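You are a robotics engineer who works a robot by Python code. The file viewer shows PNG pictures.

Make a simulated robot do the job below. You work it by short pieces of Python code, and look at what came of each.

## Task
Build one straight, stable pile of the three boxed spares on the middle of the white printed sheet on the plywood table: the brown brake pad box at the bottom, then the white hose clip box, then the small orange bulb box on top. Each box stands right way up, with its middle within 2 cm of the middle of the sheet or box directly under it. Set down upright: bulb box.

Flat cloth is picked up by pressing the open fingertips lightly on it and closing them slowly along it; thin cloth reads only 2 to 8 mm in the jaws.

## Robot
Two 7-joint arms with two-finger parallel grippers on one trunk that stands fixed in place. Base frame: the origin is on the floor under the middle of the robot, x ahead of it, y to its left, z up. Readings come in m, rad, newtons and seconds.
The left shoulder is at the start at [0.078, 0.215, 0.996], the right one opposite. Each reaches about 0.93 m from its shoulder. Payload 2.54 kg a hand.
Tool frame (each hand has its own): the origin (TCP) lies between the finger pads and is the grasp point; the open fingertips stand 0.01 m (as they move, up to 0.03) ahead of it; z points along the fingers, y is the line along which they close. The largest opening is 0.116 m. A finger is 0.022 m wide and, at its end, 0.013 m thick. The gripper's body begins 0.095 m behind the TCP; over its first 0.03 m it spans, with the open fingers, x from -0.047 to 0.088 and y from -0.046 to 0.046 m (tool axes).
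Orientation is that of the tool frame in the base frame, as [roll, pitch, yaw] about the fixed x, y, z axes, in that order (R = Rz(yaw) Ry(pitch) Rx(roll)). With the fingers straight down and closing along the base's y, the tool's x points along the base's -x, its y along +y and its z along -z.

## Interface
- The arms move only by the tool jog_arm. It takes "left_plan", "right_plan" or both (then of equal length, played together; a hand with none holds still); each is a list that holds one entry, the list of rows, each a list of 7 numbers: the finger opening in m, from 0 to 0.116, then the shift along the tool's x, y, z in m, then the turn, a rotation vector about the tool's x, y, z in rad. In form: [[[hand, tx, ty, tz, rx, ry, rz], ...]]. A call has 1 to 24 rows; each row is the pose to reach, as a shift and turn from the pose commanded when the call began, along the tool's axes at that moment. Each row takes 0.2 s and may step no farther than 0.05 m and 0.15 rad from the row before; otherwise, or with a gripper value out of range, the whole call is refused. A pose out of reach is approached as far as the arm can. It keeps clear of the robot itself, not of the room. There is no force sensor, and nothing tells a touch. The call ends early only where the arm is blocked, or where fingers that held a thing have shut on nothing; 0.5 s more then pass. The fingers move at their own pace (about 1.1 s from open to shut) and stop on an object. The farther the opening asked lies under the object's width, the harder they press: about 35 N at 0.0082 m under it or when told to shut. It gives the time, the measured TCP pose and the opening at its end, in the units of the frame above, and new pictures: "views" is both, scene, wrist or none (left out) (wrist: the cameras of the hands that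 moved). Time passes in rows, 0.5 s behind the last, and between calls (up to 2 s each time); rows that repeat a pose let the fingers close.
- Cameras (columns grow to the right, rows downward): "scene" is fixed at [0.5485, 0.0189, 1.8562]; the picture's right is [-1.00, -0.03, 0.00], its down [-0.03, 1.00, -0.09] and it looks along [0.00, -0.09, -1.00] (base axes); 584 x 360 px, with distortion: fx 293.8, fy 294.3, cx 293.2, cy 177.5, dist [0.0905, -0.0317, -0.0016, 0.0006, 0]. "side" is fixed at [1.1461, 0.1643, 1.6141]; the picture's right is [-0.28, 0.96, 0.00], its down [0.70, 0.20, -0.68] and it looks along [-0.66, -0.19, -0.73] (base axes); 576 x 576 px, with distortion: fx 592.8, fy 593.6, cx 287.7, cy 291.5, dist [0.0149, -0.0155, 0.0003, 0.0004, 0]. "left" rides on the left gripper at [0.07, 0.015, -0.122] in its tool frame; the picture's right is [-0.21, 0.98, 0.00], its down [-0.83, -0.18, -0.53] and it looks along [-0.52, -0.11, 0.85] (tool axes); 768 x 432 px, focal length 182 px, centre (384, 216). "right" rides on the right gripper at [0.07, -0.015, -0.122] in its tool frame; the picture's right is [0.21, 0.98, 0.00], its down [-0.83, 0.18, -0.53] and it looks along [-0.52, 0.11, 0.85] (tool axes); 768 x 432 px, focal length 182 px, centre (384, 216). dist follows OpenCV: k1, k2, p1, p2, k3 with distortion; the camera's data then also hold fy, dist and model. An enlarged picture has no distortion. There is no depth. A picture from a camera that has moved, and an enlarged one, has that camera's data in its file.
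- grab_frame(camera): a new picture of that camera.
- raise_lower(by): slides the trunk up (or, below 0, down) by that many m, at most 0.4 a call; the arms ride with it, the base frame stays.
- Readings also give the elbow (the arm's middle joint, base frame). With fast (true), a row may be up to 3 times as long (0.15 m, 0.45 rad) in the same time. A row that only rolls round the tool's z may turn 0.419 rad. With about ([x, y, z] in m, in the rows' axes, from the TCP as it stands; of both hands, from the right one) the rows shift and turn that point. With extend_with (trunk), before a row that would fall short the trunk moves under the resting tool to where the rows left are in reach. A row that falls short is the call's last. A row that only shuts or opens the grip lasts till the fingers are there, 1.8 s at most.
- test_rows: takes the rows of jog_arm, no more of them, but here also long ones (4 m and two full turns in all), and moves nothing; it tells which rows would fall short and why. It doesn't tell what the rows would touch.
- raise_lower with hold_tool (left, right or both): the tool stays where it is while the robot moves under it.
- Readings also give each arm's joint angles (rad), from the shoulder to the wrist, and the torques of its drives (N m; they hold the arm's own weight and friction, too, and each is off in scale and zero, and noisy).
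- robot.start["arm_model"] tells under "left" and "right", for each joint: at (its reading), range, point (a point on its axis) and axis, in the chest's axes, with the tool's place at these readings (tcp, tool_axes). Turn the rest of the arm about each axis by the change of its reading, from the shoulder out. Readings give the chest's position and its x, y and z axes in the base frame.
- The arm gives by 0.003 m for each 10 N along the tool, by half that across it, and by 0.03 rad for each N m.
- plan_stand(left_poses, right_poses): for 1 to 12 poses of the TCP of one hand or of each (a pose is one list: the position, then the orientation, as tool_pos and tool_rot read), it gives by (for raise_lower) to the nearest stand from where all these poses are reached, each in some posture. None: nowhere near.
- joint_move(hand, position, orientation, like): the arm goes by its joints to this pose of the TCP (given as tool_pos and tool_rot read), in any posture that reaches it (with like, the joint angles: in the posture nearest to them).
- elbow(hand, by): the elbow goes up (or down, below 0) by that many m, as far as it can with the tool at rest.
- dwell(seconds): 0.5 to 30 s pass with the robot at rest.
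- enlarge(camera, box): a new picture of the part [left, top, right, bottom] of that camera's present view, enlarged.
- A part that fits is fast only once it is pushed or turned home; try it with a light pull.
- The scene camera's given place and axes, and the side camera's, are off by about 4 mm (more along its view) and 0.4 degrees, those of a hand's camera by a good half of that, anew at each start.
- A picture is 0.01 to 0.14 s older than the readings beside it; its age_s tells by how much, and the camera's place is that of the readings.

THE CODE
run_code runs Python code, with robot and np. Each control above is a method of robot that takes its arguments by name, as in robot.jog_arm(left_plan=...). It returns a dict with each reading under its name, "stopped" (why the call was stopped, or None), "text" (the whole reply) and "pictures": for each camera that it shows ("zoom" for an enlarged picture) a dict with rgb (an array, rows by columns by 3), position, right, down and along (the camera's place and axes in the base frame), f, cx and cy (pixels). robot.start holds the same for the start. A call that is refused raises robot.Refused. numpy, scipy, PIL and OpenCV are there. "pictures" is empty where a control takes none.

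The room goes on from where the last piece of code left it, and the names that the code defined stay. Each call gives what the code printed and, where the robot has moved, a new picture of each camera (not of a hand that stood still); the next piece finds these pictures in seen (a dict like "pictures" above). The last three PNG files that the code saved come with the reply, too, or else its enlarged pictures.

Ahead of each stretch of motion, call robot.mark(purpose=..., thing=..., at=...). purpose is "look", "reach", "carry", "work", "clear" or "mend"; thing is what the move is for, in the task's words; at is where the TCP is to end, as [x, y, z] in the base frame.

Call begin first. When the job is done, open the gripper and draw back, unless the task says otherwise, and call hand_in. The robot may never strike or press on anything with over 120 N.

Request:
begin()

```text
The code runs in /workdir/runs/start0.
t: 0.0
left_tool_pos: [0.4477, 0.1787, 1.1222]
left_tool_rot: [-3.141, -0.001, -3.141]
left_grip_width: 0.1158
left_joint angles: [2.395, 0.698, -1.642, 1.564, -0.904, 2.011, -2.143]
left_joint torques: [17.95, -4.14, 4.89, -5.18, 0.06, 0.04, 0.09]
left_elbow: [0.2716, 0.4246, 1.201]
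right_tool_pos: [0.3081, -0.1301, 1.1073]
right_tool_rot: [-3.141, 0.001, 3.141]
right_grip_width: 0.1162
right_joint angles: [2.295, 0.716, -1.251, 1.937, -0.689, 2.011, -1.614]
right_joint torques: [9.27, -2.11, 5.33, -5.53, -0.01, 0.02, -0.05]
right_elbow: [0.2791, -0.431, 1.1834]
trunk travel left (down, up): [-0.233, 0.056]
chest position: [0.0496, -0.0002, 0.9965]
chest axes: [[1.0, 0.0, 0.0], [0.0, 1.0, 0.0], [0.0, 0.0, 1.0]]
at 0 s; pictures: scene, right, left, side
```

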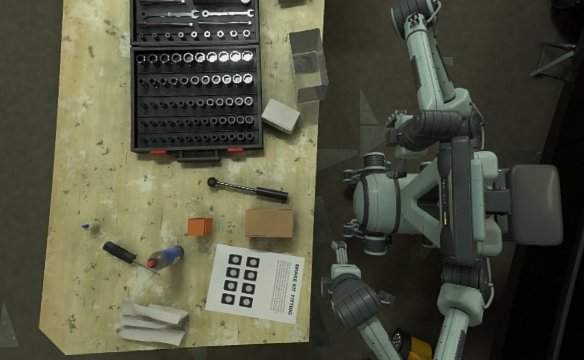

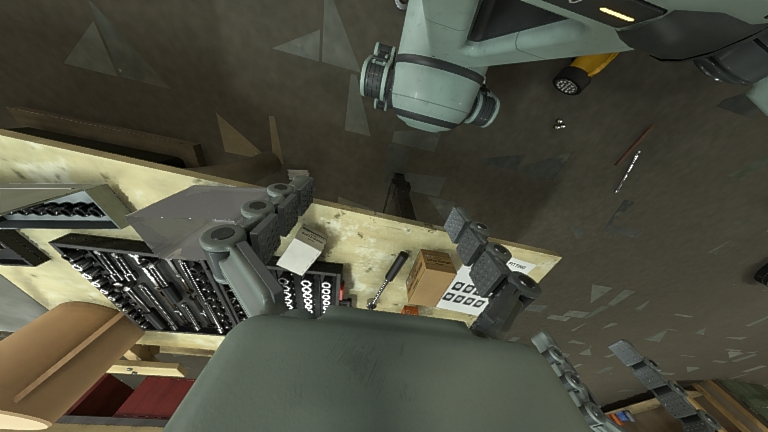

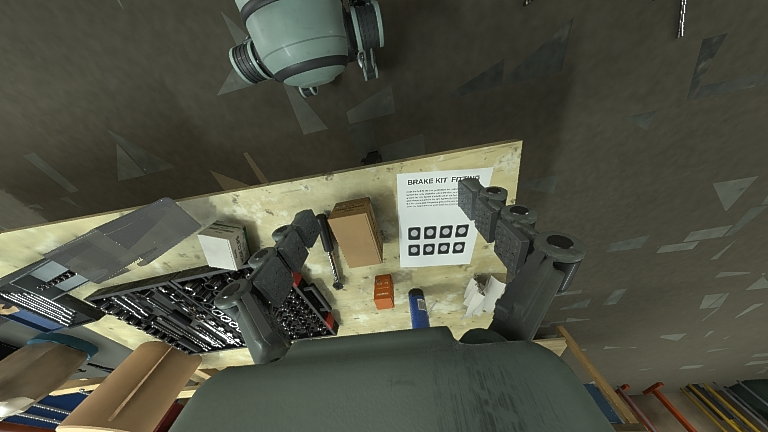

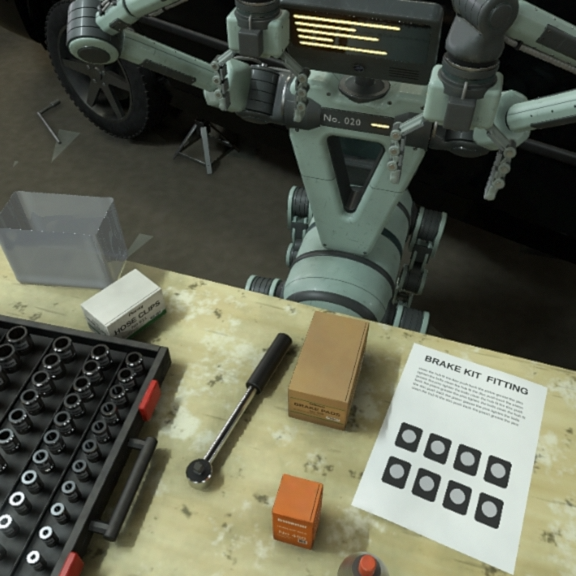

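```python
from PIL import Image
print(robot.start.keys())
print(robot.start['arm_model'])
for k,v in robot.start['pictures'].items():
    print(k,{a:b for a,b in v.items() if a!='rgb'})
Z={}
def zoom(name,cam,box):
    r=robot.enlarge(camera=cam,box=box)
    p=r['pictures']['zoom']; Z[name]=p
    Image.fromarray(p['rgb']).save(name+'.png')
    print(name,p['rgb'].shape,{a:b for a,b in p.items() if a!='rgb'})
zoom('s_brown','side',[270,300,400,440])
zoom('s_white','side',[70,255,180,355])
zoom('s_or','side',[250,460,350,560])
```

```text
dict_keys(['stopped', 'text', 't', 'left_tool_pos', 'left_tool_rot', 'left_grip_width', 'left_joint angles', 'left_joint torques', 'left_elbow', 'right_tool_pos', 'right_tool_rot', 'right_grip_width', 'right_joint angles', 'right_joint torques', 'right_elbow', 'trunk travel left (down, up)', 'chest position', 'chest axes', 'pictures', 'arm_model'])
{'left': {'at': [2.39494, 0.69743, -1.64201, 1.56469, -0.90373, 2.00992, -2.14361], 'range': [[-1.15192, 2.96706], [-0.40143, 2.56563], [-2.56563, 2.56563], [0.03491, 2.51327], [-2.86234, 2.86234], [-2.00713, 2.00713], [-3.00197, 3.00197]], 'point': [[0.03, 0.1506, 0.0], [0.03, 0.215, 0.0], [0.0847, 0.2824, 0.0591], [0.222, 0.4245, 0.2053], [0.2857, 0.3547, 0.2628], [0.3991, 0.1788, 0.3612], [0.3991, 0.1788, 0.3062]], 'axis': [[0.0, -1.0, 0.0], [-0.734, 0.0, 0.6792], [-0.5206, -0.6423, -0.5626], [0.7011, 0.0545, -0.711], [-0.4905, 0.7606, -0.4253], [0.8404, 0.542, 0.0], [-0.0001, 0.0002, 1.0]], 'slides': [False, False, False, False, False, False, False], 'tcp': [0.3991, 0.1788, 0.1262], 'tool_axes': [[-1.0, 0.0, -0.0001], [0.0, 1.0, -0.0002], [0.0001, -0.0002, -1.0]]}, 'right': {'at': [2.29458, 0.71576, -1.25192, 1.93749, -0.68888, 2.00992, -1.61426], 'range': [[-1.15192, 2.96706], [-0.40143,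 2.56563], [-2.56563, 2.56563], [0.03491, 2.51327], [-2.86234, 2.86234], [-2.00713, 2.00713], [-3.00197, 3.00197]], 'point': [[0.03, -0.1506, 0.0], [0.03, -0.215, 0.0], [0.0894, -0.2839, 0.0525], [0.2331, -0.4303, 0.1878], [0.2498, -0.3391, 0.2481], [0.2589, -0.13, 0.3464], [0.2589, -0.13, 0.2914]], 'axis': [[0.0, -1.0, 0.0], [0.6622, 0.0, -0.7493], [0.5654, -0.6562, 0.4997], [-0.7829, -0.2365, 0.5754], [0.0394, 0.9042, 0.4253], [-0.9991, 0.0435, 0.0001], [-0.0001, 0.0001, -1.0]], 'slides': [False, False, False, False, False, False, False], 'tcp': [0.2589, -0.13, 0.1114], 'tool_axes': [[-1.0, 0.0001, 0.0001], [0.0001, 1.0, 0.0001], [-0.0001, 0.0001, -1.0]]}}
scene {'position': array([0.5485, 0.0189, 1.8562]), 'right': array([-0.9997, -0.0255,  0.    ]), 'down': array([-0.0254,  0.9953, -0.0931]), 'along': array([ 0.0024, -0.093 , -0.9957]), 'f': 293.8, 'cx': 293.2, 'cy': 177.5, 'fy': 294.3, 'dist': array([ 0.0905, -0.0317, -0.0016,  0.0006,  0.    ]), 'model': 'radial', 'age_s': 0.09}
right {'position': array([ 0.2379, -0.144 ,  1.2281]), 'right': array([-0.2135,  0.9769, -0.0012]), 'down': array([0.8258, 0.1811, 0.534 ]), 'along': array([ 0.522 ,  0.113 , -0.8455]), 'f': 182.4, 'cx': 384.0, 'cy': 216.0, 'age_s': 0.073}
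left {'position': array([0.3779, 0.1931, 1.2445]), 'right': array([ 2.145e-01,  9.767e-01, -6.000e-04]), 'down': array([ 0.8261, -0.181 ,  0.5337]), 'along': array([ 0.5211, -0.115 , -0.8457]), 'f': 182.4, 'cx': 384.0, 'cy': 216.0, 'age_s': 0.076}
side {'position': array([1.1461, 0.1643, 1.6141]), 'right': array([-0.2771,  0.9608,  0.    ]), 'down': array([ 0.7021,  0.2025, -0.6827]), 'along': array([-0.656 , -0.1892, -0.7307]), 'f': 592.8, 'cx': 287.7, 'cy': 291.5, 'fy': 593.6, 'dist': array([ 0.0149, -0.0155,  0.0003,  0.0004,  0.    ]), 'model': 'radial', 'age_s': 0.102}
s_brown (576, 576, 3) {'position': array([1.1461, 0.1643, 1.6141]), 'right': array([-0.2771,  0.9608,  0.    ]), 'down': array([ 0.7021,  0.2025, -0.6827]), 'along': array([-0.656 , -0.1892, -0.7307]), 'f': 2444.6, 'cx': 93.0, 'cy': -35.1, 'age_s': 0.102}
s_white (576, 576, 3) {'position': array([1.1461, 0.1643, 1.6141]), 'right': array([-0.2771,  0.9608,  0.    ]), 'down': array([ 0.7021,  0.2025, -0.6827]), 'along': array([-0.656 , -0.1892, -0.7307]), 'f': 3109.3, 'cx': 1140.5, 'cy': 217.3, 'age_s': 0.102}
s_or (576, 576, 3) {'position': array([1.1461, 0.1643, 1.6141]), 'right': array([-0.2771,  0.9608,  0.    ]), 'down': array([ 0.7021,  0.2025, -0.6827]), 'along': array([-0.656 , -0.1892, -0.7307]), 'f': 3419.3, 'cx': 217.4, 'cy': -967.7, 'age_s': 0.102}
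at 0 s; pictures: s_brown.png, s_white.png, s_or.png
```

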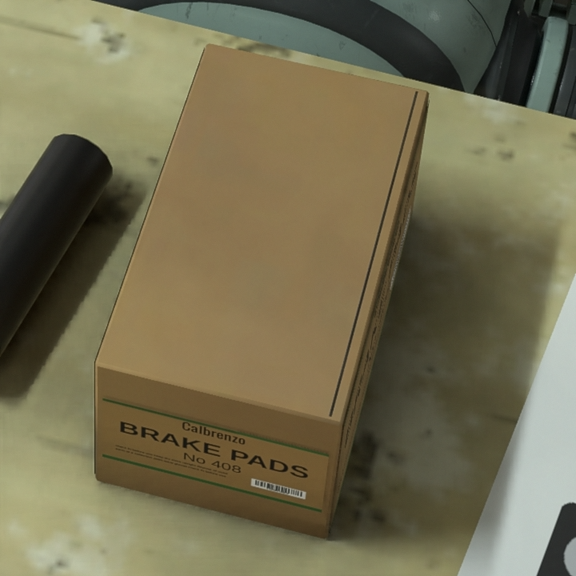

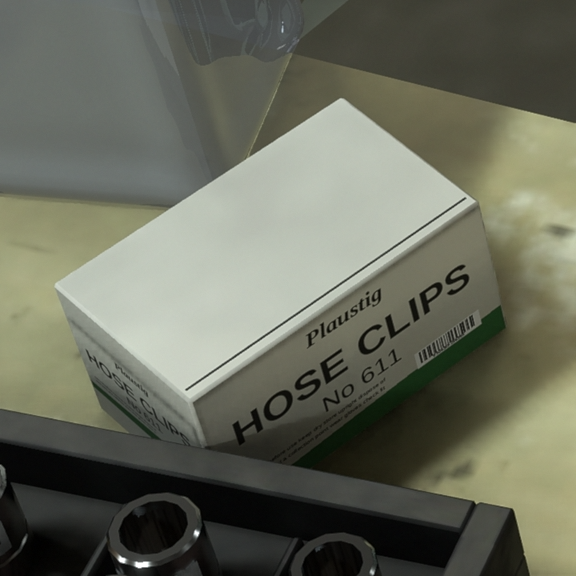

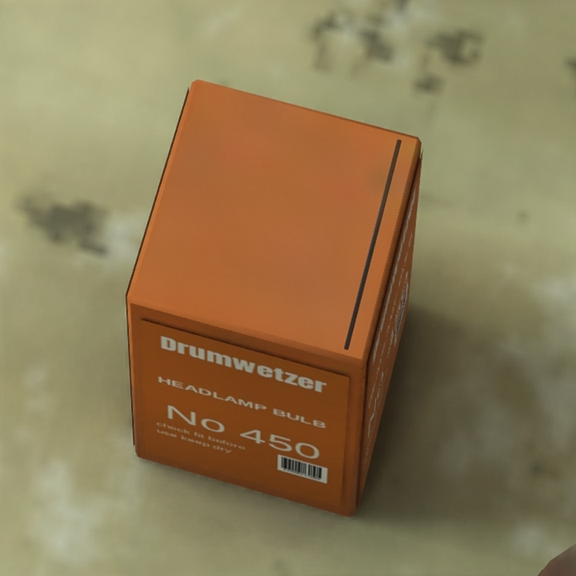

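```python
zoom('t_brown','scene',[225,195,315,251])
zoom('t_white','scene',[236,88,326,144])
zoom('t_or','scene',[155,200,245,256])
```

```text
t_brown (359, 584, 3) {'position': array([0.5485, 0.0189, 1.8562]), 'right': array([-0.9997, -0.0255,  0.    ]), 'down': array([-0.0254,  0.9953, -0.0931]), 'along': array([ 0.0024, -0.093 , -0.9957]), 'f': 1899.0, 'cx': 440.7, 'cy': -112.7, 'age_s': 0.09}
t_white (359, 584, 3) {'position': array([0.5485, 0.0189, 1.8562]), 'right': array([-0.9997, -0.0255,  0.    ]), 'down': array([-0.0254,  0.9953, -0.0931]), 'along': array([ 0.0024, -0.093 , -0.9957]), 'f': 1909.9, 'cx': 370.8, 'cy': 575.4, 'age_s': 0.09}
t_or (359, 584, 3) {'position': array([0.5485, 0.0189, 1.8562]), 'right': array([-0.9997, -0.0255,  0.    ]), 'down': array([-0.0254,  0.9953, -0.0931]), 'along': array([ 0.0024, -0.093 , -0.9957]), 'f': 1899.0, 'cx': 885.8, 'cy': -143.5, 'age_s': 0.09}
at 0 s; pictures: t_brown.png, t_white.png, t_or.png
```

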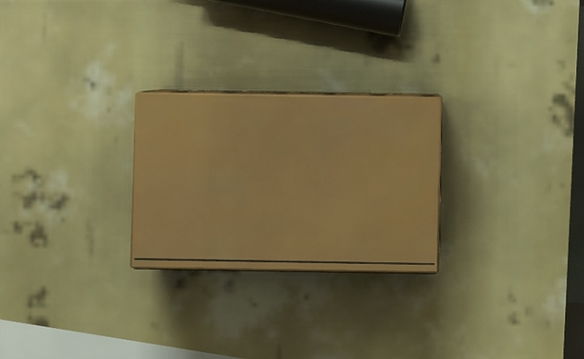

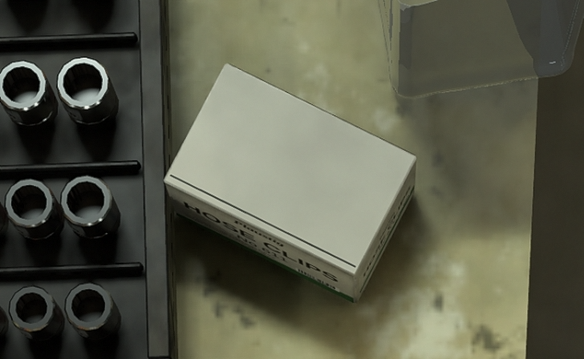

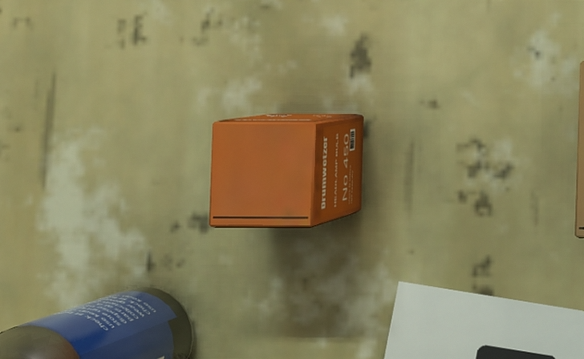

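```python
zoom('t_sheet','scene',[175,235,337,335])
zoom('s_sheet','side',[330,330,576,576])
zoom('l_all','left',[290,150,530,330])
```

```text
t_sheet (359, 584, 3) {'position': array([0.5485, 0.0189, 1.8562]), 'right': array([-0.9997, -0.0255,  0.    ]), 'down': array([-0.0254,  0.9953, -0.0931]), 'along': array([ 0.0024, -0.093 , -0.9957]), 'f': 1072.1, 'cx': 424.8, 'cy': -204.7, 'age_s': 0.09}
s_sheet (576, 576, 3) {'position': array([1.1461, 0.1643, 1.6141]), 'right': array([-0.2771,  0.9608,  0.    ]), 'down': array([ 0.7021,  0.2025, -0.6827]), 'along': array([-0.656 , -0.1892, -0.7307]), 'f': 1392.1, 'cx': -98.9, 'cy': -89.6, 'age_s': 0.102}
l_all (432, 768, 3) {'position': array([0.3779, 0.1931, 1.2445]), 'right': array([ 2.145e-01,  9.767e-01, -6.000e-04]), 'down': array([ 0.8261, -0.181 ,  0.5337]), 'along': array([ 0.5211, -0.115 , -0.8457]), 'f': 437.7, 'cx': 321.6, 'cy': 158.4, 'age_s': 0.076}
at 0 s; pictures: t_sheet.png, s_sheet.png, l_all.png
```

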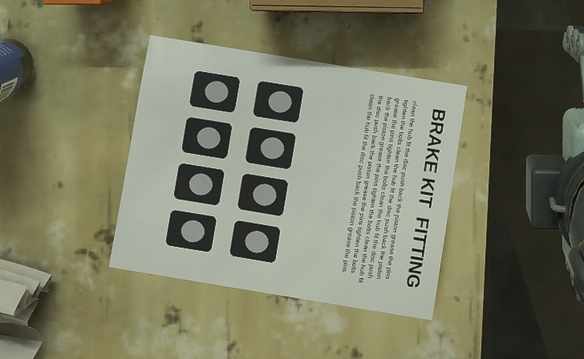

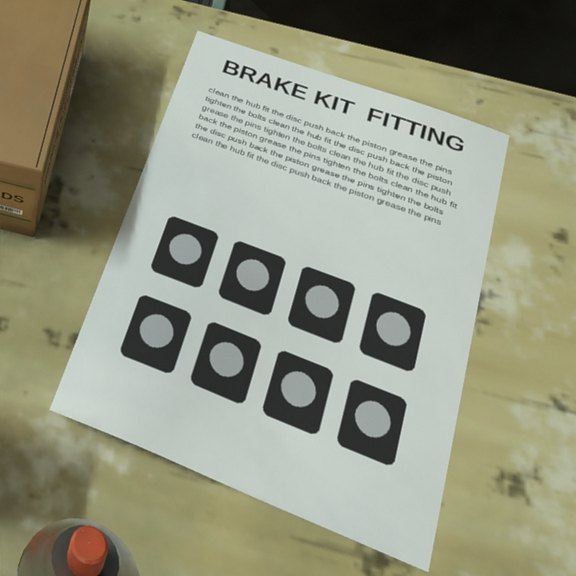

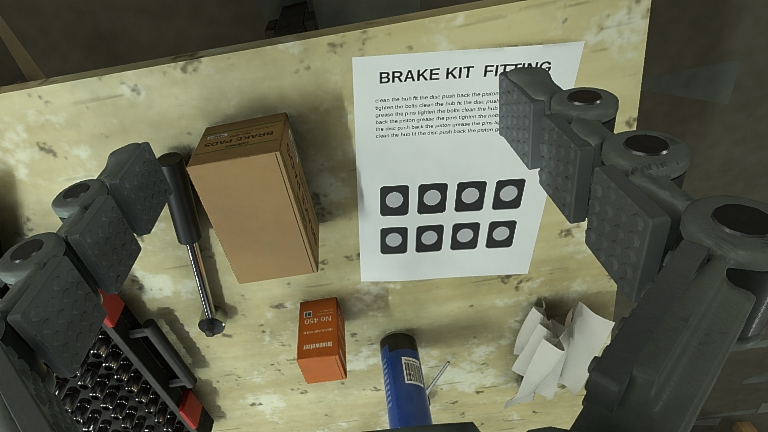

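```python
np.set_printoptions(precision=4,suppress=True)
def ray(p,uv):
    d=p['along']+p['right']*(uv[0]-p['cx'])/p['f']+p['down']*(uv[1]-p['cy'])/p.get('fy',p['f'])
    return np.array(p['position']),d/np.linalg.norm(d)
def tri(*obs):
    A=np.zeros((3,3));b=np.zeros(3);rs=[]
    for n,uv in obs:
        o,d=ray(Z[n],uv);M=np.eye(3)-np.outer(d,d);A+=M;b+=M@o;rs.append((o,M))
    x=np.linalg.solve(A,b)
    return x,np.array([np.linalg.norm(M@(x-o)) for o,M in rs])
def onz(n,uv,z):
    o,d=ray(Z[n],uv);return o+d*(z-o[2])/d[2]
def proj(p,X):
    v=np.array(X)-p['position'];return np.array([p['cx']+p['f']*(v@p['right'])/(v@p['along']),p['cy']+p['f']*(v@p['down'])/(v@p['along'])])
OBS={
'sh1':[('t_sheet',(467,86)),('s_sheet',(197.5,30.5)),('l_all',(352.5,57))],
'sh2':[('t_sheet',(432,320)),('s_sheet',(509,135.5)),('l_all',(585,41))],
'sh3':[('t_sheet',(109,266)),('s_sheet',(428.5,571.5)),('l_all',(527,273.5))],
'sh4':[('t_sheet',(150.5,35)),('s_sheet',(50,410)),('l_all',(361,281.5))],
'b1':[('t_brown',(442,96)),('s_brown',(207,43)),('l_all',(188,165))],
'b2':[('t_brown',(438,272)),('s_brown',(429,91)),('l_all',(279,151))],
'b3':[('t_brown',(131,268)),('s_brown',(343,422)),('l_all',(318,271))],
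'b4':[('t_brown',(135,92)),('s_brown',(95,364)),('l_all',(238,283))],
'w1':[('t_white',(226,63)),('s_white',(54,285))],
'w2':[('t_white',(417,156)),('s_white',(342,97))],
'w3':[('t_white',(356,274)),('s_white',(478,201))],
'w4':[('t_white',(164,180)),('s_white',(192,400))],
'o1':[('t_or',(317,121)),('s_or',(192,79)),('l_all',(297,358))],
'o2':[('t_or',(312,227)),('s_or',(422,139)),('l_all',(339,354))],
'o3':[('t_or',(209,226)),('s_or',(364,361)),('l_all',(346,379))],
'o4':[('t_or',(213,122)),('s_or',(127,299)),('l_all',(306,383))],
}
P={}
for k,o in OBS.items():
    x,e=tri(*o);P[k]=x
    print(k,x,e,tri(*o[:2])[0])
for a in ['sh','b','w','o']:
    Q=np.array([P[a+str(i)] for i in range(1,5)])
    print(a,Q.mean(0),[round(np.linalg.norm(Q[i]-Q[(i+1)%4]),4) for i in range(4)],[round(np.degrees(np.arctan2(*(Q[(i+1)%4]-Q[i])[1::-1])),1) for i in range(4)])
```

```text
sh1 [0.512  0.193  0.8533] [0.0067 0.004  0.005 ] [0.5046 0.1953 0.8397]
sh2 [0.5412 0.4002 0.8523] [0.0089 0.0043 0.0063] [0.532  0.4067 0.835 ]
sh3 [0.8333 0.3579 0.855 ] [0.0086 0.0051 0.0058] [0.8301 0.3649 0.8346]
sh4 [0.8041 0.1522 0.8551] [0.0068 0.0045 0.0048] [0.8014 0.1542 0.8389]
b1 [0.552  0.0359 0.926 ] [0.0049 0.003  0.0034] [0.5472 0.0353 0.9167]
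b2 [0.553  0.1193 0.9287] [0.0058 0.0045 0.0045] [0.5471 0.1207 0.9163]
b3 [0.7001 0.12   0.928 ] [0.0048 0.0038 0.0039] [0.697  0.1213 0.9171]
b4 [0.7008 0.0354 0.9275] [0.0039 0.0037 0.0037] [0.6983 0.036  0.9179]
w1 [ 0.6311 -0.3298  0.908 ] [0.0011 0.0011] [ 0.6311 -0.3298  0.908 ]
w2 [ 0.5321 -0.283   0.9074] [0.0018 0.0018] [ 0.5321 -0.283   0.9074]
w3 [ 0.5617 -0.2216  0.9065] [0.0014 0.0014] [ 0.5617 -0.2216  0.9065]
w4 [ 0.6606 -0.2677  0.9081] [0.0011 0.0011] [ 0.6606 -0.2677  0.9081]
o1 [0.8256 0.0666 0.9362] [0.0049 0.0035 0.0036] [0.8241 0.0669 0.9254]
o2 [0.8254 0.1165 0.9379] [0.0055 0.0039 0.004 ] [0.8237 0.1176 0.9257]
o3 [0.8741 0.1164 0.9391] [0.0057 0.0041 0.0044] [0.8731 0.118  0.9268]
o4 [0.8749 0.0672 0.9378] [0.0051 0.0039 0.0043] [0.8742 0.0683 0.9268]
sh [0.6727 0.2758 0.8539] [np.float64(0.2092), np.float64(0.2952), np.float64(0.2078), np.float64(0.2949)] [np.float64(82.0), np.float64(-8.2), np.float64(-98.1), np.float64(172.0)]
b [0.6265 0.0776 0.9276] [np.float64(0.0834), np.float64(0.1471), np.float64(0.0846), np.float64(0.1488)] [np.float64(89.3), np.float64(0.3), np.float64(-89.6), np.float64(179.8)]
w [ 0.5964 -0.2755  0.9075] [np.float64(0.1095), np.float64(0.0682), np.float64(0.1091), np.float64(0.0688)] [np.float64(154.7), np.float64(64.3), np.float64(-25.0), np.float64(-115.4)]
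o [0.85   0.0917 0.9378] [np.float64(0.0499), np.float64(0.0487), np.float64(0.0492), np.float64(0.0493)] [np.float64(90.2), np.float64(-0.1), np.float64(-89.1), np.float64(-179.3)]
at 0 s; pictures: none, as the robot has not moved
```

```python
zoom('r_all','right',[255,190,555,340])
zoom('r_white','right',[240,200,380,290])
zoom('l_white','left',[160,195,310,285])
```

```text
r_all (432, 768, 3) {'position': array([ 0.2379, -0.144 ,  1.2281]), 'right': array([-0.2135,  0.9769, -0.0012]), 'down': array([0.8258, 0.1811, 0.534 ]), 'along': array([ 0.522 ,  0.113 , -0.8455]), 'f': 466.9, 'cx': 330.2, 'cy': 90.6, 'age_s': 0.073}
r_white (432, 768, 3) {'position': array([ 0.2379, -0.144 ,  1.2281]), 'right': array([-0.2135,  0.9769, -0.0012]), 'down': array([0.8258, 0.1811, 0.534 ]), 'along': array([ 0.522 ,  0.113 , -0.8455]), 'f': 875.4, 'cx': 739.2, 'cy': 76.8, 'age_s': 0.073}
l_white (432, 768, 3) {'position': array([0.3779, 0.1931, 1.2445]), 'right': array([ 0.2145,  0.9767, -0.0006]), 'down': array([ 0.8261, -0.181 ,  0.5337]), 'along': array([ 0.5211, -0.115 , -0.8457]), 'f': 875.4, 'cx': 1099.2, 'cy': 100.8, 'age_s': 0.076}
at 0 s; pictures: r_all.png, r_white.png, l_white.png
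```

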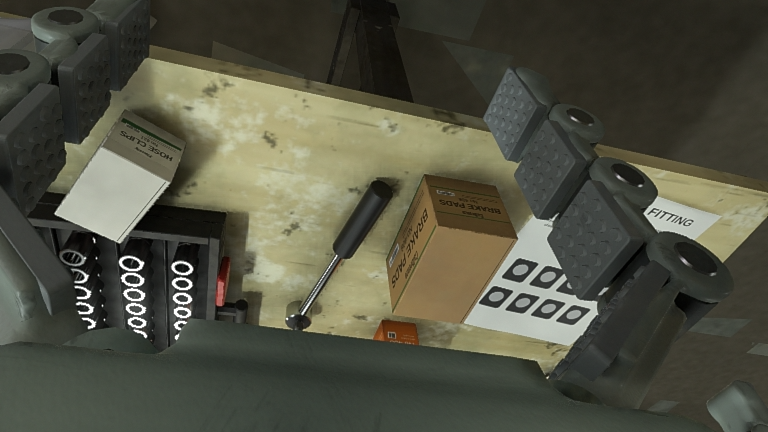

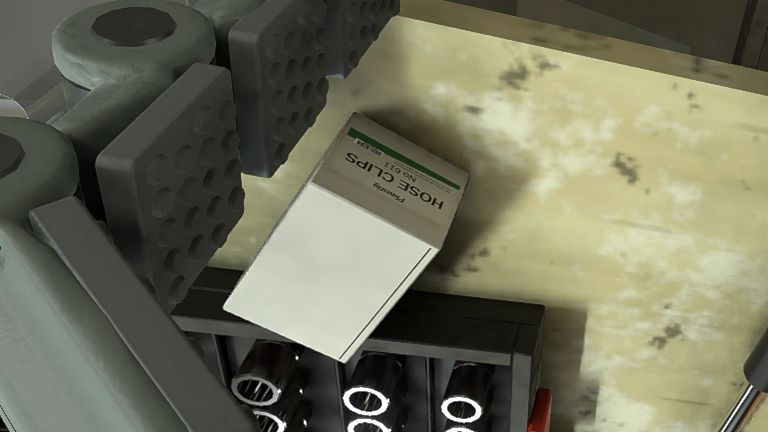

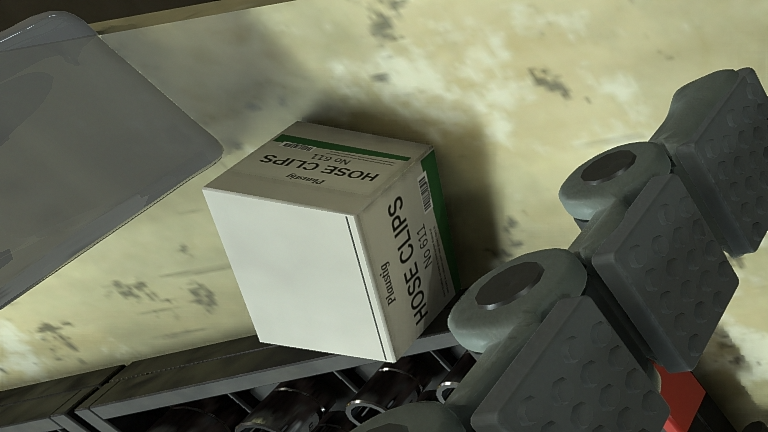

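```python
zoom('l_brown','left',[285,190,435,275])
zoom('l_or','left',[320,255,448,327])
zoom('l_sheet','left',[345,160,545,273])
```

```text
l_brown (432, 768, 3) {'position': array([0.3779, 0.1931, 1.2445]), 'right': array([ 0.2145,  0.9767, -0.0006]), 'down': array([ 0.8261, -0.181 ,  0.5337]), 'along': array([ 0.5211, -0.115 , -0.8457]), 'f': 926.9, 'cx': 506.0, 'cy': 132.1, 'age_s': 0.076}
l_or (432, 768, 3) {'position': array([0.3779, 0.1931, 1.2445]), 'right': array([ 0.2145,  0.9767, -0.0006]), 'down': array([ 0.8261, -0.181 ,  0.5337]), 'along': array([ 0.5211, -0.115 , -0.8457]), 'f': 1094.2, 'cx': 384.0, 'cy': -234.0, 'age_s': 0.076}
l_sheet (432, 768, 3) {'position': array([0.3779, 0.1931, 1.2445]), 'right': array([ 0.2145,  0.9767, -0.0006]), 'down': array([ 0.8261, -0.181 ,  0.5337]), 'along': array([ 0.5211, -0.115 , -0.8457]), 'f': 697.2, 'cx': 150.8, 'cy': 214.1, 'age_s': 0.076}
at 0 s; pictures: l_brown.png, l_or.png, l_sheet.png
```

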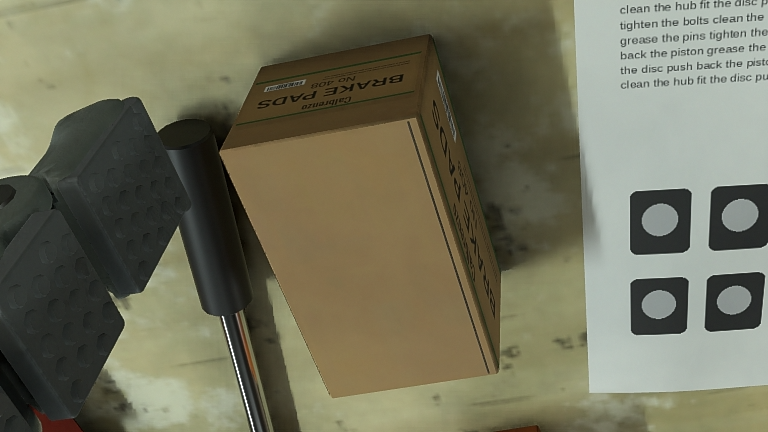

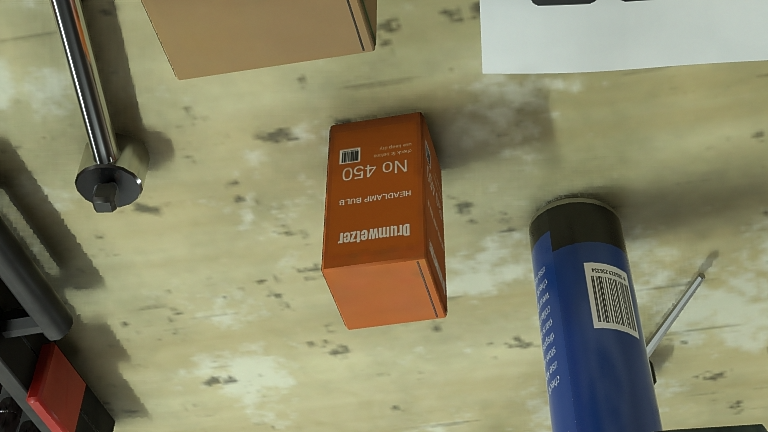

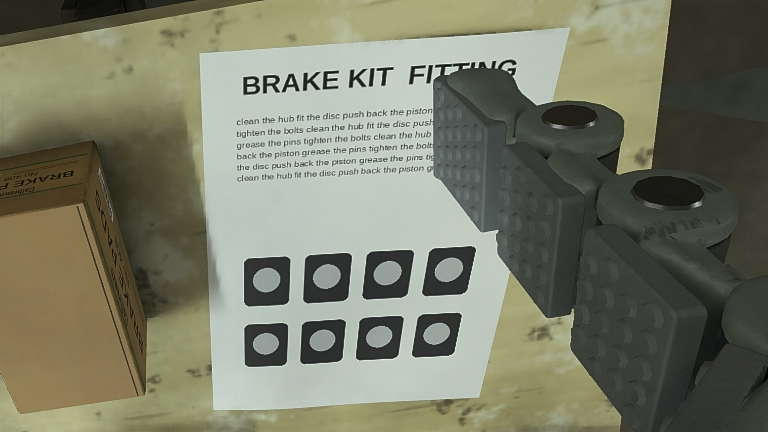

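```python
from scipy.optimize import least_squares
from scipy.spatial.transform import Rotation as Rot
# observations: (object, (sx,sy,top), picture, uv) ; object x = long axis pointing away from the robot, y to the left
O=[]
def add(obj,c,*obs):
    for n,uv in obs:O.append((obj,c,n,uv))
add('sh',(-1,-1,0),*OBS['sh1'],('l_sheet',(199.5,53)))
add('sh',(-1,1,0),*OBS['sh2'],('l_sheet',(569.5,27.5)),('r_all',(722,217)))
add('sh',(1,1,0),*OBS['sh3'],('l_sheet',(478,397.5)))
add('sh',(1,-1,0),*OBS['sh4'],('l_sheet',(214,410.5)),('l_brown',(589.5,393)))
add('b',(-1,-1,1),*OBS['b1'][:2],('l_brown',(220,150)),('r_all',(436,225)))
add('b',(-1,1,1),*OBS['b2'][:2],('l_brown',(418,116)),('r_all',(517.5,238)))
add('b',(1,1,1),*OBS['b3'][:2],('l_brown',(499,373)),('r_all',(461,323)))
add('b',(1,-1,1),*OBS['b4'][:2],('l_brown',(330,398)),('r_all',(392,315)))
add('b',(-1,-1,0),('l_brown',(261,67)),('r_all',(424,174)))
add('b',(-1,1,0),('l_brown',(432,34)),('r_all',(495,185)))
add('b',(1,-1,0),('s_brown',(95,481)))
add('b',(1,1,0),('s_brown',(330,540)))
add('w',(1,-1,1),*OBS['w1'],('r_white',(222,308)),('l_white',(259,342)))
add('w',(-1,-1,1),*OBS['w2'],('r_white',(309,181)),('l_white',(202,187)))
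add('w',(-1,1,1),*OBS['w3'],('r_white',(442,248)),('l_white',(357,214)))
add('w',(1,1,1),*OBS['w4'],('r_white',(345,364)),('l_white',(395,363)))
add('w',(-1,-1,0),('r_white',(355,111)),('l_white',(299,121)))
add('w',(-1,1,0),('r_white',(470,174)),('l_white',(434,146)),('s_white',(507,329)),('t_white',(357,302)))
add('o',(-1,-1,1),*OBS['o1'][:2],('l_or',(321,269)))
add('o',(-1,1,1),*OBS['o2'][:2],('l_or',(427,258)))
add('o',(1,1,1),*OBS['o3'][:2],('l_or',(448,317)))
add('o',(1,-1,1),*OBS['o4'][:2],('l_or',(346,330)))
add('o',(-1,-1,0),('l_or',(330,125)),('t_or',(364,114)),('r_all',(381,320)))
add('o',(-1,1,0),('l_or',(422,111)),('t_or',(361,210)),('r_all',(416,324)))
add('o',(1,-1,0),('s_or',(134,456)))
add('o',(1,1,0),('s_or',(355,518)))
def camof(n): return {'t':'scene','s':'side','l':'left','r':'right'}[n[0]]
CAM=['scene','side','left','right']
def corr(p,d):
    B=np.array([p['right'],p['down'],p['along']]).T
    U,_,Vt=np.linalg.svd(B);B=U@Vt
    B2=B@Rot.from_rotvec(d[3:]).as_matrix()
    q=dict(p);q['position']=np.array(p['position'])+B@d[:3]
    q['right'],q['down'],q['along']=B2.T
    return q
def corner(v,z0,c):
    x,y,a,L,W,H=v
    return np.array([x+np.cos(a)*c[0]*L/2-np.sin(a)*c[1]*W/2,y+np.sin(a)*c[0]*L/2+np.cos(a)*c[1]*W/2,z0+H*c[2]])
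names=['sh','b','w','o']
x0=np.r_[0.85,[.67,.276,-.14,.297,.21,0],[.626,.078,0,.148,.085,.07],[.596,-.275,.44,.11,.068,.06],[.85,.092,0,.05,.05,.085],np.zeros(24)]
def unpack(x):
    return x[0],{n:x[1+6*i:7+6*i] for i,n in enumerate(names)},{c:x[25+6*i:31+6*i] for i,c in enumerate(CAM)}
def res(x):
    z0,ob,cm=unpack(x);r=[]
    for o,c,n,uv in O:
        r+=list((proj(corr(Z[n],cm[camof(n)]),corner(ob[o],z0,c))-uv)/1.5)
    for c in CAM:
        s=np.array([.004,.004,.006,.007,.007,.007])*(1 if c in('scene','side') else .6)
        r+=list(cm[c]/s)
    r.append(ob['sh'][5]*100)
    return np.array(r)
x0[1+12+2]=-0.44
S=least_squares(res,x0,x_scale=0.01)
z0,ob,cm=unpack(S.x)
sd=np.sqrt(np.diag(np.linalg.inv(S.jac.T@S.jac)))
print(S.cost,len(S.fun),z0,sd[0])
for i,n in enumerate(names):print(n,ob[n],np.degrees(ob[n][2]),sd[1+6*i:7+6*i])
for c in CAM:print(c,cm[c])
for i,(o,c,n,uv) in enumerate(O):
    e=S.fun[2*i:2*i+2]*1.5
    if np.abs(e).max()>2.5:print(o,c,n,e)
```

```text
27.896272226669126 189 0.8498996404222084 0.0031140625320179717
sh [ 0.6761  0.2729 -0.1416  0.2959  0.2087  0.    ] -8.11060966512643 [0.0023 0.0021 0.0029 0.0016 0.0012 0.01  ]
b [0.6298 0.0746 0.0001 0.1485 0.0846 0.0739] 0.004277554314296041 [0.0021 0.0017 0.003  0.0008 0.0005 0.0006]
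w [ 0.601  -0.2777 -0.4532  0.1085  0.0689  0.0596] -25.96700099521441 [0.0022 0.0024 0.0035 0.0006 0.0005 0.0005]
o [0.854  0.0882 0.013  0.0489 0.0497 0.0838] 0.7450709915245827 [0.0028 0.0019 0.0042 0.0004 0.0003 0.0007]
scene [-0.0018 -0.0019  0.0031 -0.0003 -0.005   0.0116]
side [-0.0014  0.0021  0.0015  0.0014 -0.0046 -0.0012]
left [ 0.0005 -0.0018  0.0021  0.0051 -0.004  -0.0031]
right [ 0.0005  0.0014 -0.0056 -0.0005  0.0048 -0.0009]
at 0 s; pictures: none, as the robot has not moved
```

```python
zoom('t_can','scene',[125,228,215,284])
zoom('t_bin','scene',[220,20,400,140])
zoom('s_bin','side',[0,170,200,370])
def Rt(yaw,tilt):
    R0=np.diag([-1.,1,-1])
    return Rot.from_euler('z',yaw,degrees=True).as_matrix()@Rot.from_euler('y',-tilt,degrees=True).as_matrix()@R0
def pose6(p,R): return list(map(float,p))+list(map(float,Rot.from_matrix(R).as_euler('xyz')))
print(Rt(0,45))
def ps(h,*L):
    r=robot.plan_stand(**{h+'_poses':[pose6(p,Rt(y,t)) for p,y,t in L]});print(h,L,r['text'])
ps('left',([.63,.075,.895],0,0),([.676,.273,.895],0,0),([.676,.273,.98],0,0))
for t in (30,35,40,45):
    ps('left',([.854,.088,.905],0,t),([.676,.273,1.04],0,t))
for y in (-8,0,10):
  for t in (35,40,45,50):
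    ps('right',([.601,-.278,.885],-26,t),([.676,.273,.96],y,t),([.676,.273,.99],y,t))
```

```text
t_can (359, 584, 3) {'position': array([0.5485, 0.0189, 1.8562]), 'right': array([-0.9997, -0.0255,  0.    ]), 'down': array([-0.0254,  0.9953, -0.0931]), 'along': array([ 0.0024, -0.093 , -0.9957]), 'f': 1901.6, 'cx': 1072.2, 'cy': -319.3, 'age_s': 0.09}
t_bin (359, 584, 3) {'position': array([0.5485, 0.0189, 1.8562]), 'right': array([-0.9997, -0.0255,  0.    ]), 'down': array([-0.0254,  0.9953, -0.0931]), 'along': array([ 0.0024, -0.093 , -0.9957]), 'f': 906.6, 'cx': 241.4, 'cy': 473.2, 'age_s': 0.09}
s_bin (576, 576, 3) {'position': array([1.1461, 0.1643, 1.6141]), 'right': array([-0.2771,  0.9608,  0.    ]), 'down': array([ 0.7021,  0.2025, -0.6827]), 'along': array([-0.656 , -0.1892, -0.7307]), 'f': 1711.0, 'cx': 828.8, 'cy': 349.8, 'age_s': 0.102}
[[-0.7071  0.      0.7071]
 [ 0.      1.      0.    ]
 [-0.7071  0.     -0.7071]]
left (([0.63, 0.075, 0.895], 0, 0), ([0.676, 0.273, 0.895], 0, 0), ([0.676, 0.273, 0.98], 0, 0)) by: 0.0
left (([0.854, 0.088, 0.905], 0, 30), ([0.676, 0.273, 1.04], 0, 30)) by: None
left (([0.854, 0.088, 0.905], 0, 35), ([0.676, 0.273, 1.04], 0, 35)) by: None
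left (([0.854, 0.088, 0.905], 0, 40), ([0.676, 0.273, 1.04], 0, 40)) by: 0.0
left (([0.854, 0.088, 0.905], 0, 45), ([0.676, 0.273, 1.04], 0, 45)) by: 0.0
right (([0.601, -0.278, 0.885], -26, 35), ([0.676, 0.273, 0.96], -8, 35), ([0.676, 0.273, 0.99], -8, 35)) by: None
right (([0.601, -0.278, 0.885], -26, 40), ([0.676, 0.273, 0.96], -8, 40), ([0.676, 0.273, 0.99], -8, 40)) by: None
right (([0.601, -0.278, 0.885], -26, 45), ([0.676, 0.273, 0.96], -8, 45), ([0.676, 0.273, 0.99], -8, 45)) by: None
right (([0.601, -0.278, 0.885], -26, 50), ([0.676, 0.273, 0.96], -8, 50), ([0.676, 0.273, 0.99], -8, 50)) by: None
right (([0.601, -0.278, 0.885], -26, 35), ([0.676, 0.273, 0.96], 0, 35), ([0.676, 0.273, 0.99], 0, 35)) by: None
right (([0.601, -0.278, 0.885], -26, 40), ([0.676, 0.273, 0.96], 0, 40), ([0.676, 0.273, 0.99], 0, 40)) by: None
right (([0.601, -0.278, 0.885], -26, 45), ([0.676, 0.273, 0.96], 0, 45), ([0.676, 0.273, 0.99], 0, 45)) by: None
right (([0.601, -0.278, 0.885], -26, 50), ([0.676, 0.273, 0.96], 0, 50), ([0.676, 0.273, 0.99], 0, 50)) by: None
right (([0.601, -0.278, 0.885], -26, 35), ([0.676, 0.273, 0.96], 10, 35), ([0.676, 0.273, 0.99], 10, 35)) by: None
right (([0.601, -0.278, 0.885], -26, 40), ([0.676, 0.273, 0.96], 10, 40), ([0.676, 0.273, 0.99], 10, 40)) by: None
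right (([0.601, -0.278, 0.885], -26, 45), ([0.676, 0.273, 0.96], 10, 45), ([0.676, 0.273, 0.99], 10, 45)) by: None
right (([0.601, -0.278, 0.885], -26, 50), ([0.676, 0.273, 0.96], 10, 50), ([0.676, 0.273, 0.99], 10, 50)) by: None
at 0 s; pictures: scene, side, t_can.png, t_bin.png, s_bin.png
```

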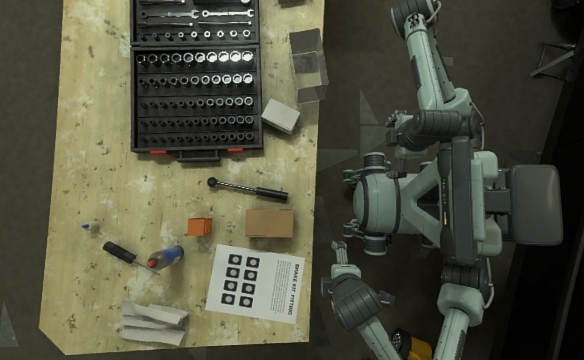

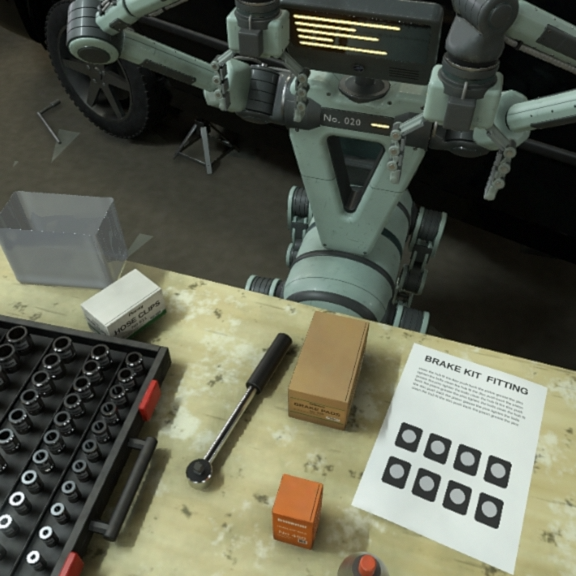

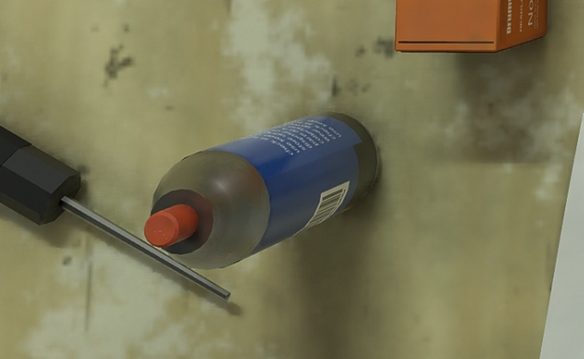

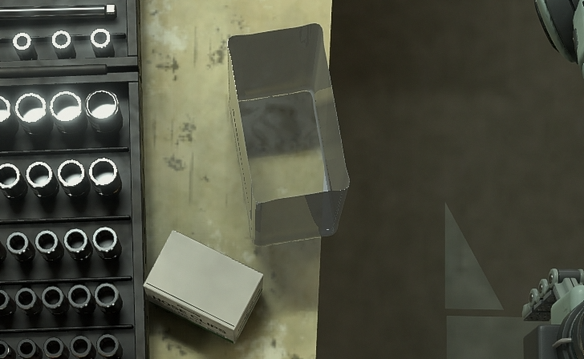

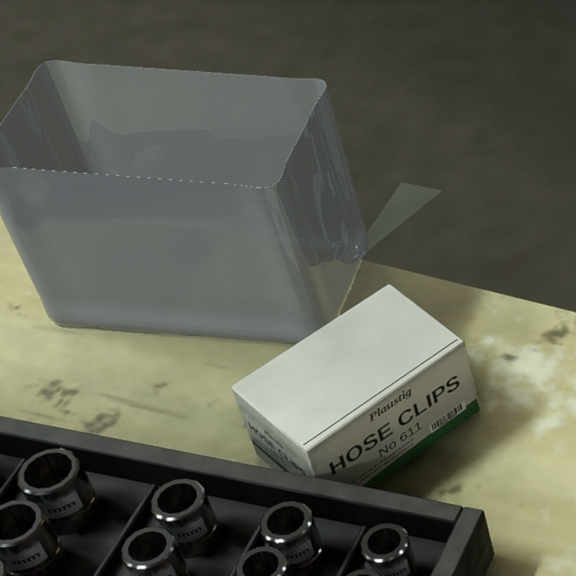

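```python
for n in list(Z): Z[n+'_c']=corr(Z[n],cm[camof(n)]) if not n.endswith('_c') else None
Z={k:v for k,v in Z.items() if v is not None}
print('bin',tri(('t_bin_c',(348,186)),('s_bin_c',(324,81))),tri(('t_bin_c',(256,204)),('s_bin_c',(276,185))),tri(('t_bin_c',(320,25)),('s_bin_c',(45,62))))
Z['S0']=corr(robot.start['pictures']['side'],cm['side'])
print('can',tri(('t_can_c',(161,229)),('S0',(367,562))), onz('t_can_c',(335,160),.85))
AM=robot.start['arm_model']
def fk(h,q,chest=np.array([0.0496,0,0.9965])):
    m=AM[h];R=np.eye(3);t=np.zeros(3);pts=[]
    for i in range(7):
        p=np.array(m['point'][i]);a=np.array(m['axis'][i]);a=a/np.linalg.norm(a)
        pts.append(R@p+t+chest)
        Ri=Rot.from_rotvec(a*(q[i]-m['at'][i])).as_matrix()
        t=R@(p-Ri@p)+t;R=R@Ri
    return R@np.array(m['tcp'])+t+chest,R@np.array(m['tool_axes']).T,np.array(pts)
def ik(h,p,R,q0=None,chest=np.array([0.0496,0,0.9965])):
    m=AM[h];rg=np.array(m['range']);q0=np.clip(m['at'] if q0 is None else q0,rg[:,0]+1e-3,rg[:,1]-1e-3)
    def f(q):
        a,b,_=fk(h,q,chest);return np.r_[(a-p)*100,Rot.from_matrix(b@R.T).as_rotvec()*30,(q-q0)*.05]
    s=least_squares(f,q0,bounds=(rg[:,0],rg[:,1]));return s.x,np.linalg.norm(s.fun[:6])
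for y in (0,15,30,45):
  for t in (45,55):
    q,e=ik('right',np.array([.676,.273,.98]),Rt(y,t));print(y,t,q,round(e,3),robot.plan_stand(right_poses=[pose6([.676,.273,.98],Rt(y,t))])['text'])
for t in (15,20,25,30,35,40,45):
    q,e=ik('left',np.array([.601,-.278,.885]),Rt(-26,t));print(t,q,round(e,3),fk('left',q)[2][3])
    ps('left',([.601,-.278,.885],-26,t),([.59,-.27,.96],-26,t),([.676,.273,.96],-8,t))
```

```text
bin (array([ 0.455 , -0.3526,  0.9817]), array([0.0001, 0.0001])) (array([ 0.5464, -0.3334,  0.9819]), array([0.0006, 0.0006])) (array([ 0.4841, -0.5223,  0.9808]), array([0.0009, 0.0009]))
can (array([0.939 , 0.1786, 1.0323]), array([0.0004, 0.0004])) [0.9367 0.1785 0.85  ]
0 45 [ 1.9027 -0.4014 -1.5707  0.8255 -2.0029  1.3888 -1.8819] 1.663 by: None
0 55 [ 1.8547 -0.4014 -1.571   0.9175 -2.2318  1.3996 -1.7687] 0.707 by: None
15 45 [ 2.0541 -0.351  -1.8324  0.8853 -1.6246  1.1034 -2.0625] 0.0 by: 0.0
15 55 [ 2.0598 -0.2944 -1.8588  1.0829 -1.8835  1.0378 -1.8071] 0.0 by: None
30 45 [ 2.0003 -0.2239 -1.7494  0.9956 -1.6191  0.9856 -2.3156] 0.0 by: 0.0
30 55 [ 1.986  -0.1488 -1.77    1.1929 -1.9107  0.8805 -2.047 ] 0.0 by: 0.0
45 45 [ 1.9233 -0.1425 -1.6545  1.0069 -1.526   0.9195 -2.6802] 0.0 by: 0.0
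45 55 [ 1.902  -0.0494 -1.6854  1.2044 -1.7706  0.7412 -2.443 ] 0.0 by: 0.0
15 [ 1.8125 -0.4014 -1.5712  0.7371 -1.5191  1.4498 -2.4457] 0.97 [0.3848 0.0598 1.0717]
left (([0.601, -0.278, 0.885], -26, 15), ([0.59, -0.27, 0.96], -26, 15), ([0.676, 0.273, 0.96], -8, 15)) by: None
20 [ 1.9429 -0.3994 -1.818   0.8049 -1.2854  1.2758 -2.4046] 0.0 [0.3748 0.061  1.1064]
left (([0.601, -0.278, 0.885], -26, 20), ([0.59, -0.27, 0.96], -26, 20), ([0.676, 0.273, 0.96], -8, 20)) by: 0.0
25 [ 1.9609 -0.342  -1.8204  0.9516 -1.3733  1.1882 -2.2945] 0.0 [0.3804 0.0794 1.1148]
left (([0.601, -0.278, 0.885], -26, 25), ([0.59, -0.27, 0.96], -26, 25), ([0.676, 0.273, 0.96], -8, 25)) by: 0.0
30 [ 1.9727 -0.2975 -1.8255  1.0738 -1.4771  1.1154 -2.1824] 0.0 [0.3843 0.0939 1.1205]
left (([0.601, -0.278, 0.885], -26, 30), ([0.59, -0.27, 0.96], -26, 30), ([0.676, 0.273, 0.96], -8, 30)) by: 0.0
35 [ 1.9764 -0.2617 -1.8293  1.1788 -1.6004  1.0605 -2.0652] 0.0 [0.3877 0.1058 1.1232]
left (([0.601, -0.278, 0.885], -26, 35), ([0.59, -0.27, 0.96], -26, 35), ([0.676, 0.273, 0.96], -8, 35)) by: 0.0
40 [ 1.9683 -0.2316 -1.8277  1.27   -1.7448  1.0284 -1.9451] 0.0 [0.3916 0.1159 1.1219]
left (([0.601, -0.278, 0.885], -26, 40), ([0.59, -0.27, 0.96], -26, 40), ([0.676, 0.273, 0.96], -8, 40)) by: 0.0
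45 [ 1.9465 -0.2055 -1.8199  1.3493 -1.9056  1.0211 -1.8288] 0.0 [0.3965 0.1246 1.1161]
left (([0.601, -0.278, 0.885], -26, 45), ([0.59, -0.27, 0.96], -26, 45), ([0.676, 0.273, 0.96], -8, 45)) by: 0.0
at 0 s; pictures: scene, side
```

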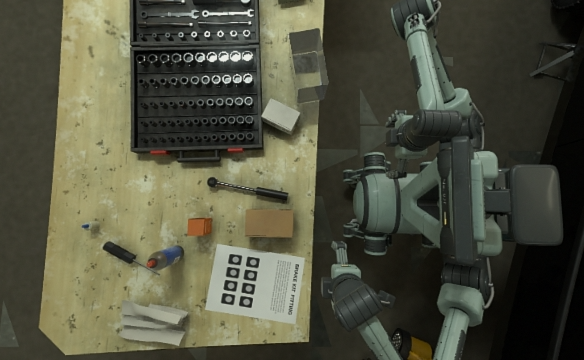

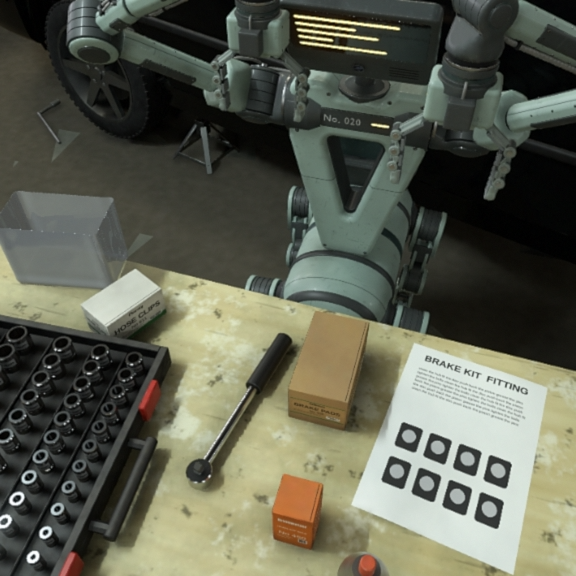

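```python
zoom('s_grip','side',[375,55,535,215])
zoom('t_grip','scene',[300,230,400,300])
zoom('t_bin2','scene',[255,70,345,126])
```

```text
s_grip (576, 576, 3) {'position': array([1.1461, 0.1643, 1.6141]), 'right': array([-0.2771,  0.9608,  0.    ]), 'down': array([ 0.7021,  0.2025, -0.6827]), 'along': array([-0.656 , -0.1892, -0.7307]), 'f': 2139.6, 'cx': -314.4, 'cy': 850.9, 'age_s': 0.102}
t_grip (359, 584, 3) {'position': array([0.5485, 0.0189, 1.8562]), 'right': array([-0.9997, -0.0255,  0.    ]), 'down': array([-0.0254,  0.9953, -0.0931]), 'along': array([ 0.0024, -0.093 , -0.9957]), 'f': 1531.0, 'cx': 0.1, 'cy': -270.0, 'age_s': 0.09}
t_bin2 (359, 584, 3) {'position': array([0.5485, 0.0189, 1.8562]), 'right': array([-0.9997, -0.0255,  0.    ]), 'down': array([-0.0254,  0.9953, -0.0931]), 'along': array([ 0.0024, -0.093 , -0.9957]), 'f': 1917.3, 'cx': 248.0, 'cy': 692.0, 'age_s': 0.09}
at 0 s; pictures: s_grip.png, t_grip.png, t_bin2.png
```

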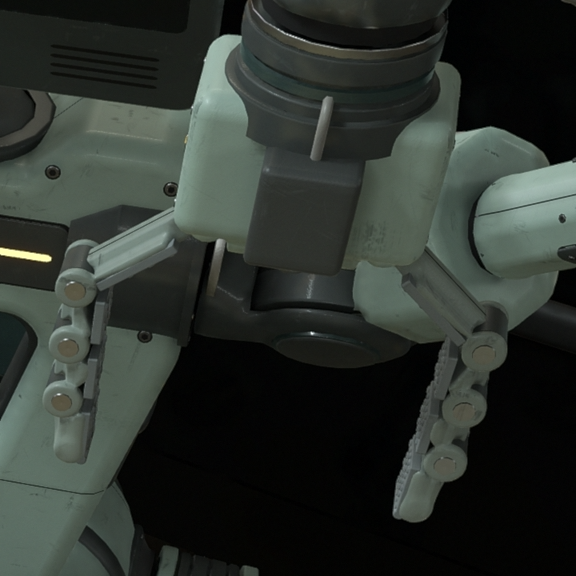

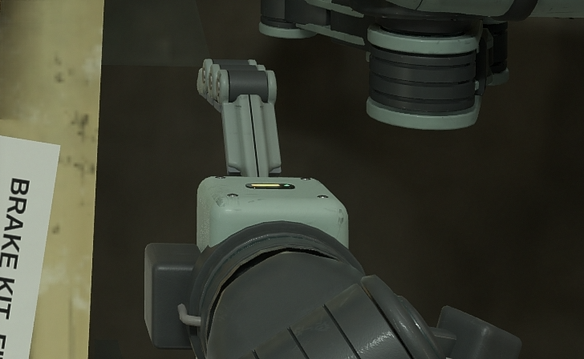

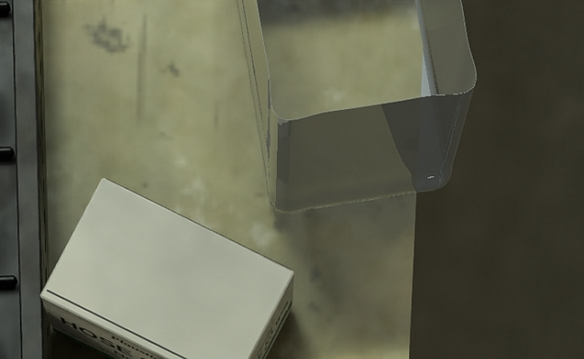

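```python
for n in ['s_grip','t_grip','t_bin2']: Z[n+'_c']=corr(Z[n],cm[camof(n)])
def onx(n,uv,x):
    o,d=ray(Z[n],uv);return o+d*(x-o[0])/d[0]
T=np.array(robot.start['left_tool_pos'])
for uv in [(55,290),(48,346),(42,402),(54,455),(86,460),(506,355),(487,410),(467,465),(430,515),(394,517),(75,291),(484,354),(175,215),(428,240)]:
    print(uv,onx('s_grip_c',uv,T[0]+.011)-T)
w=ob['w'];ua=np.array([np.cos(w[2]),np.sin(w[2]),0]);ul=np.array([-ua[1],ua[0],0]);wc=np.array([w[0],w[1],0])
for uv,z in [((272,110),.982),((277,118),.982),((290,121),.982),((460,94),.982),((272,203),.855),((277,210),.855),((292,212),.855),((430,191),.855)]:
    X=onz('t_bin2_c',uv,z);print(uv,X,'along',round((X-wc)@ua,4),'lat',round((X-wc)@ul,4))
```

```text
(55, 290) [ 0.011  -0.0788  0.0623]
(48, 346) [ 0.011  -0.0785  0.0387]
(42, 402) [ 0.011  -0.0777  0.014 ]
(54, 455) [ 0.011  -0.0703 -0.009 ]
(86, 460) [ 0.011  -0.0579 -0.0088]
(506, 355) [0.011  0.0788 0.064 ]
(487, 410) [0.011  0.0784 0.041 ]
(467, 465) [0.011  0.0777 0.0169]
(430, 515) [ 0.011   0.0706 -0.0074]
(394, 517) [ 0.011   0.0583 -0.011 ]
(75, 291) [ 0.011  -0.0716  0.0632]
(484, 354) [0.011  0.0716 0.0631]
(175, 215) [ 0.011  -0.0414  0.0985]
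(428, 240) [0.011  0.0429 0.1028]
(272, 110) [ 0.5495 -0.3389  0.982 ] along -0.0195 lat -0.0776
(277, 118) [ 0.5471 -0.3351  0.982 ] along -0.0233 lat -0.0752
(290, 121) [ 0.541  -0.3337  0.982 ] along -0.0294 lat -0.0766
(460, 94) [ 0.4613 -0.3477  0.982 ] along -0.0949 lat -0.1242
(272, 203) [ 0.5487 -0.3393  0.855 ] along -0.02 lat -0.0783
(277, 210) [ 0.5459 -0.3355  0.855 ] along -0.0242 lat -0.0761
(292, 212) [ 0.5379 -0.3345  0.855 ] along -0.0318 lat -0.0787
(430, 191) [ 0.4641 -0.3469  0.855 ] along -0.0927 lat -0.1222
at 0 s; pictures: none, as the robot has not moved
```

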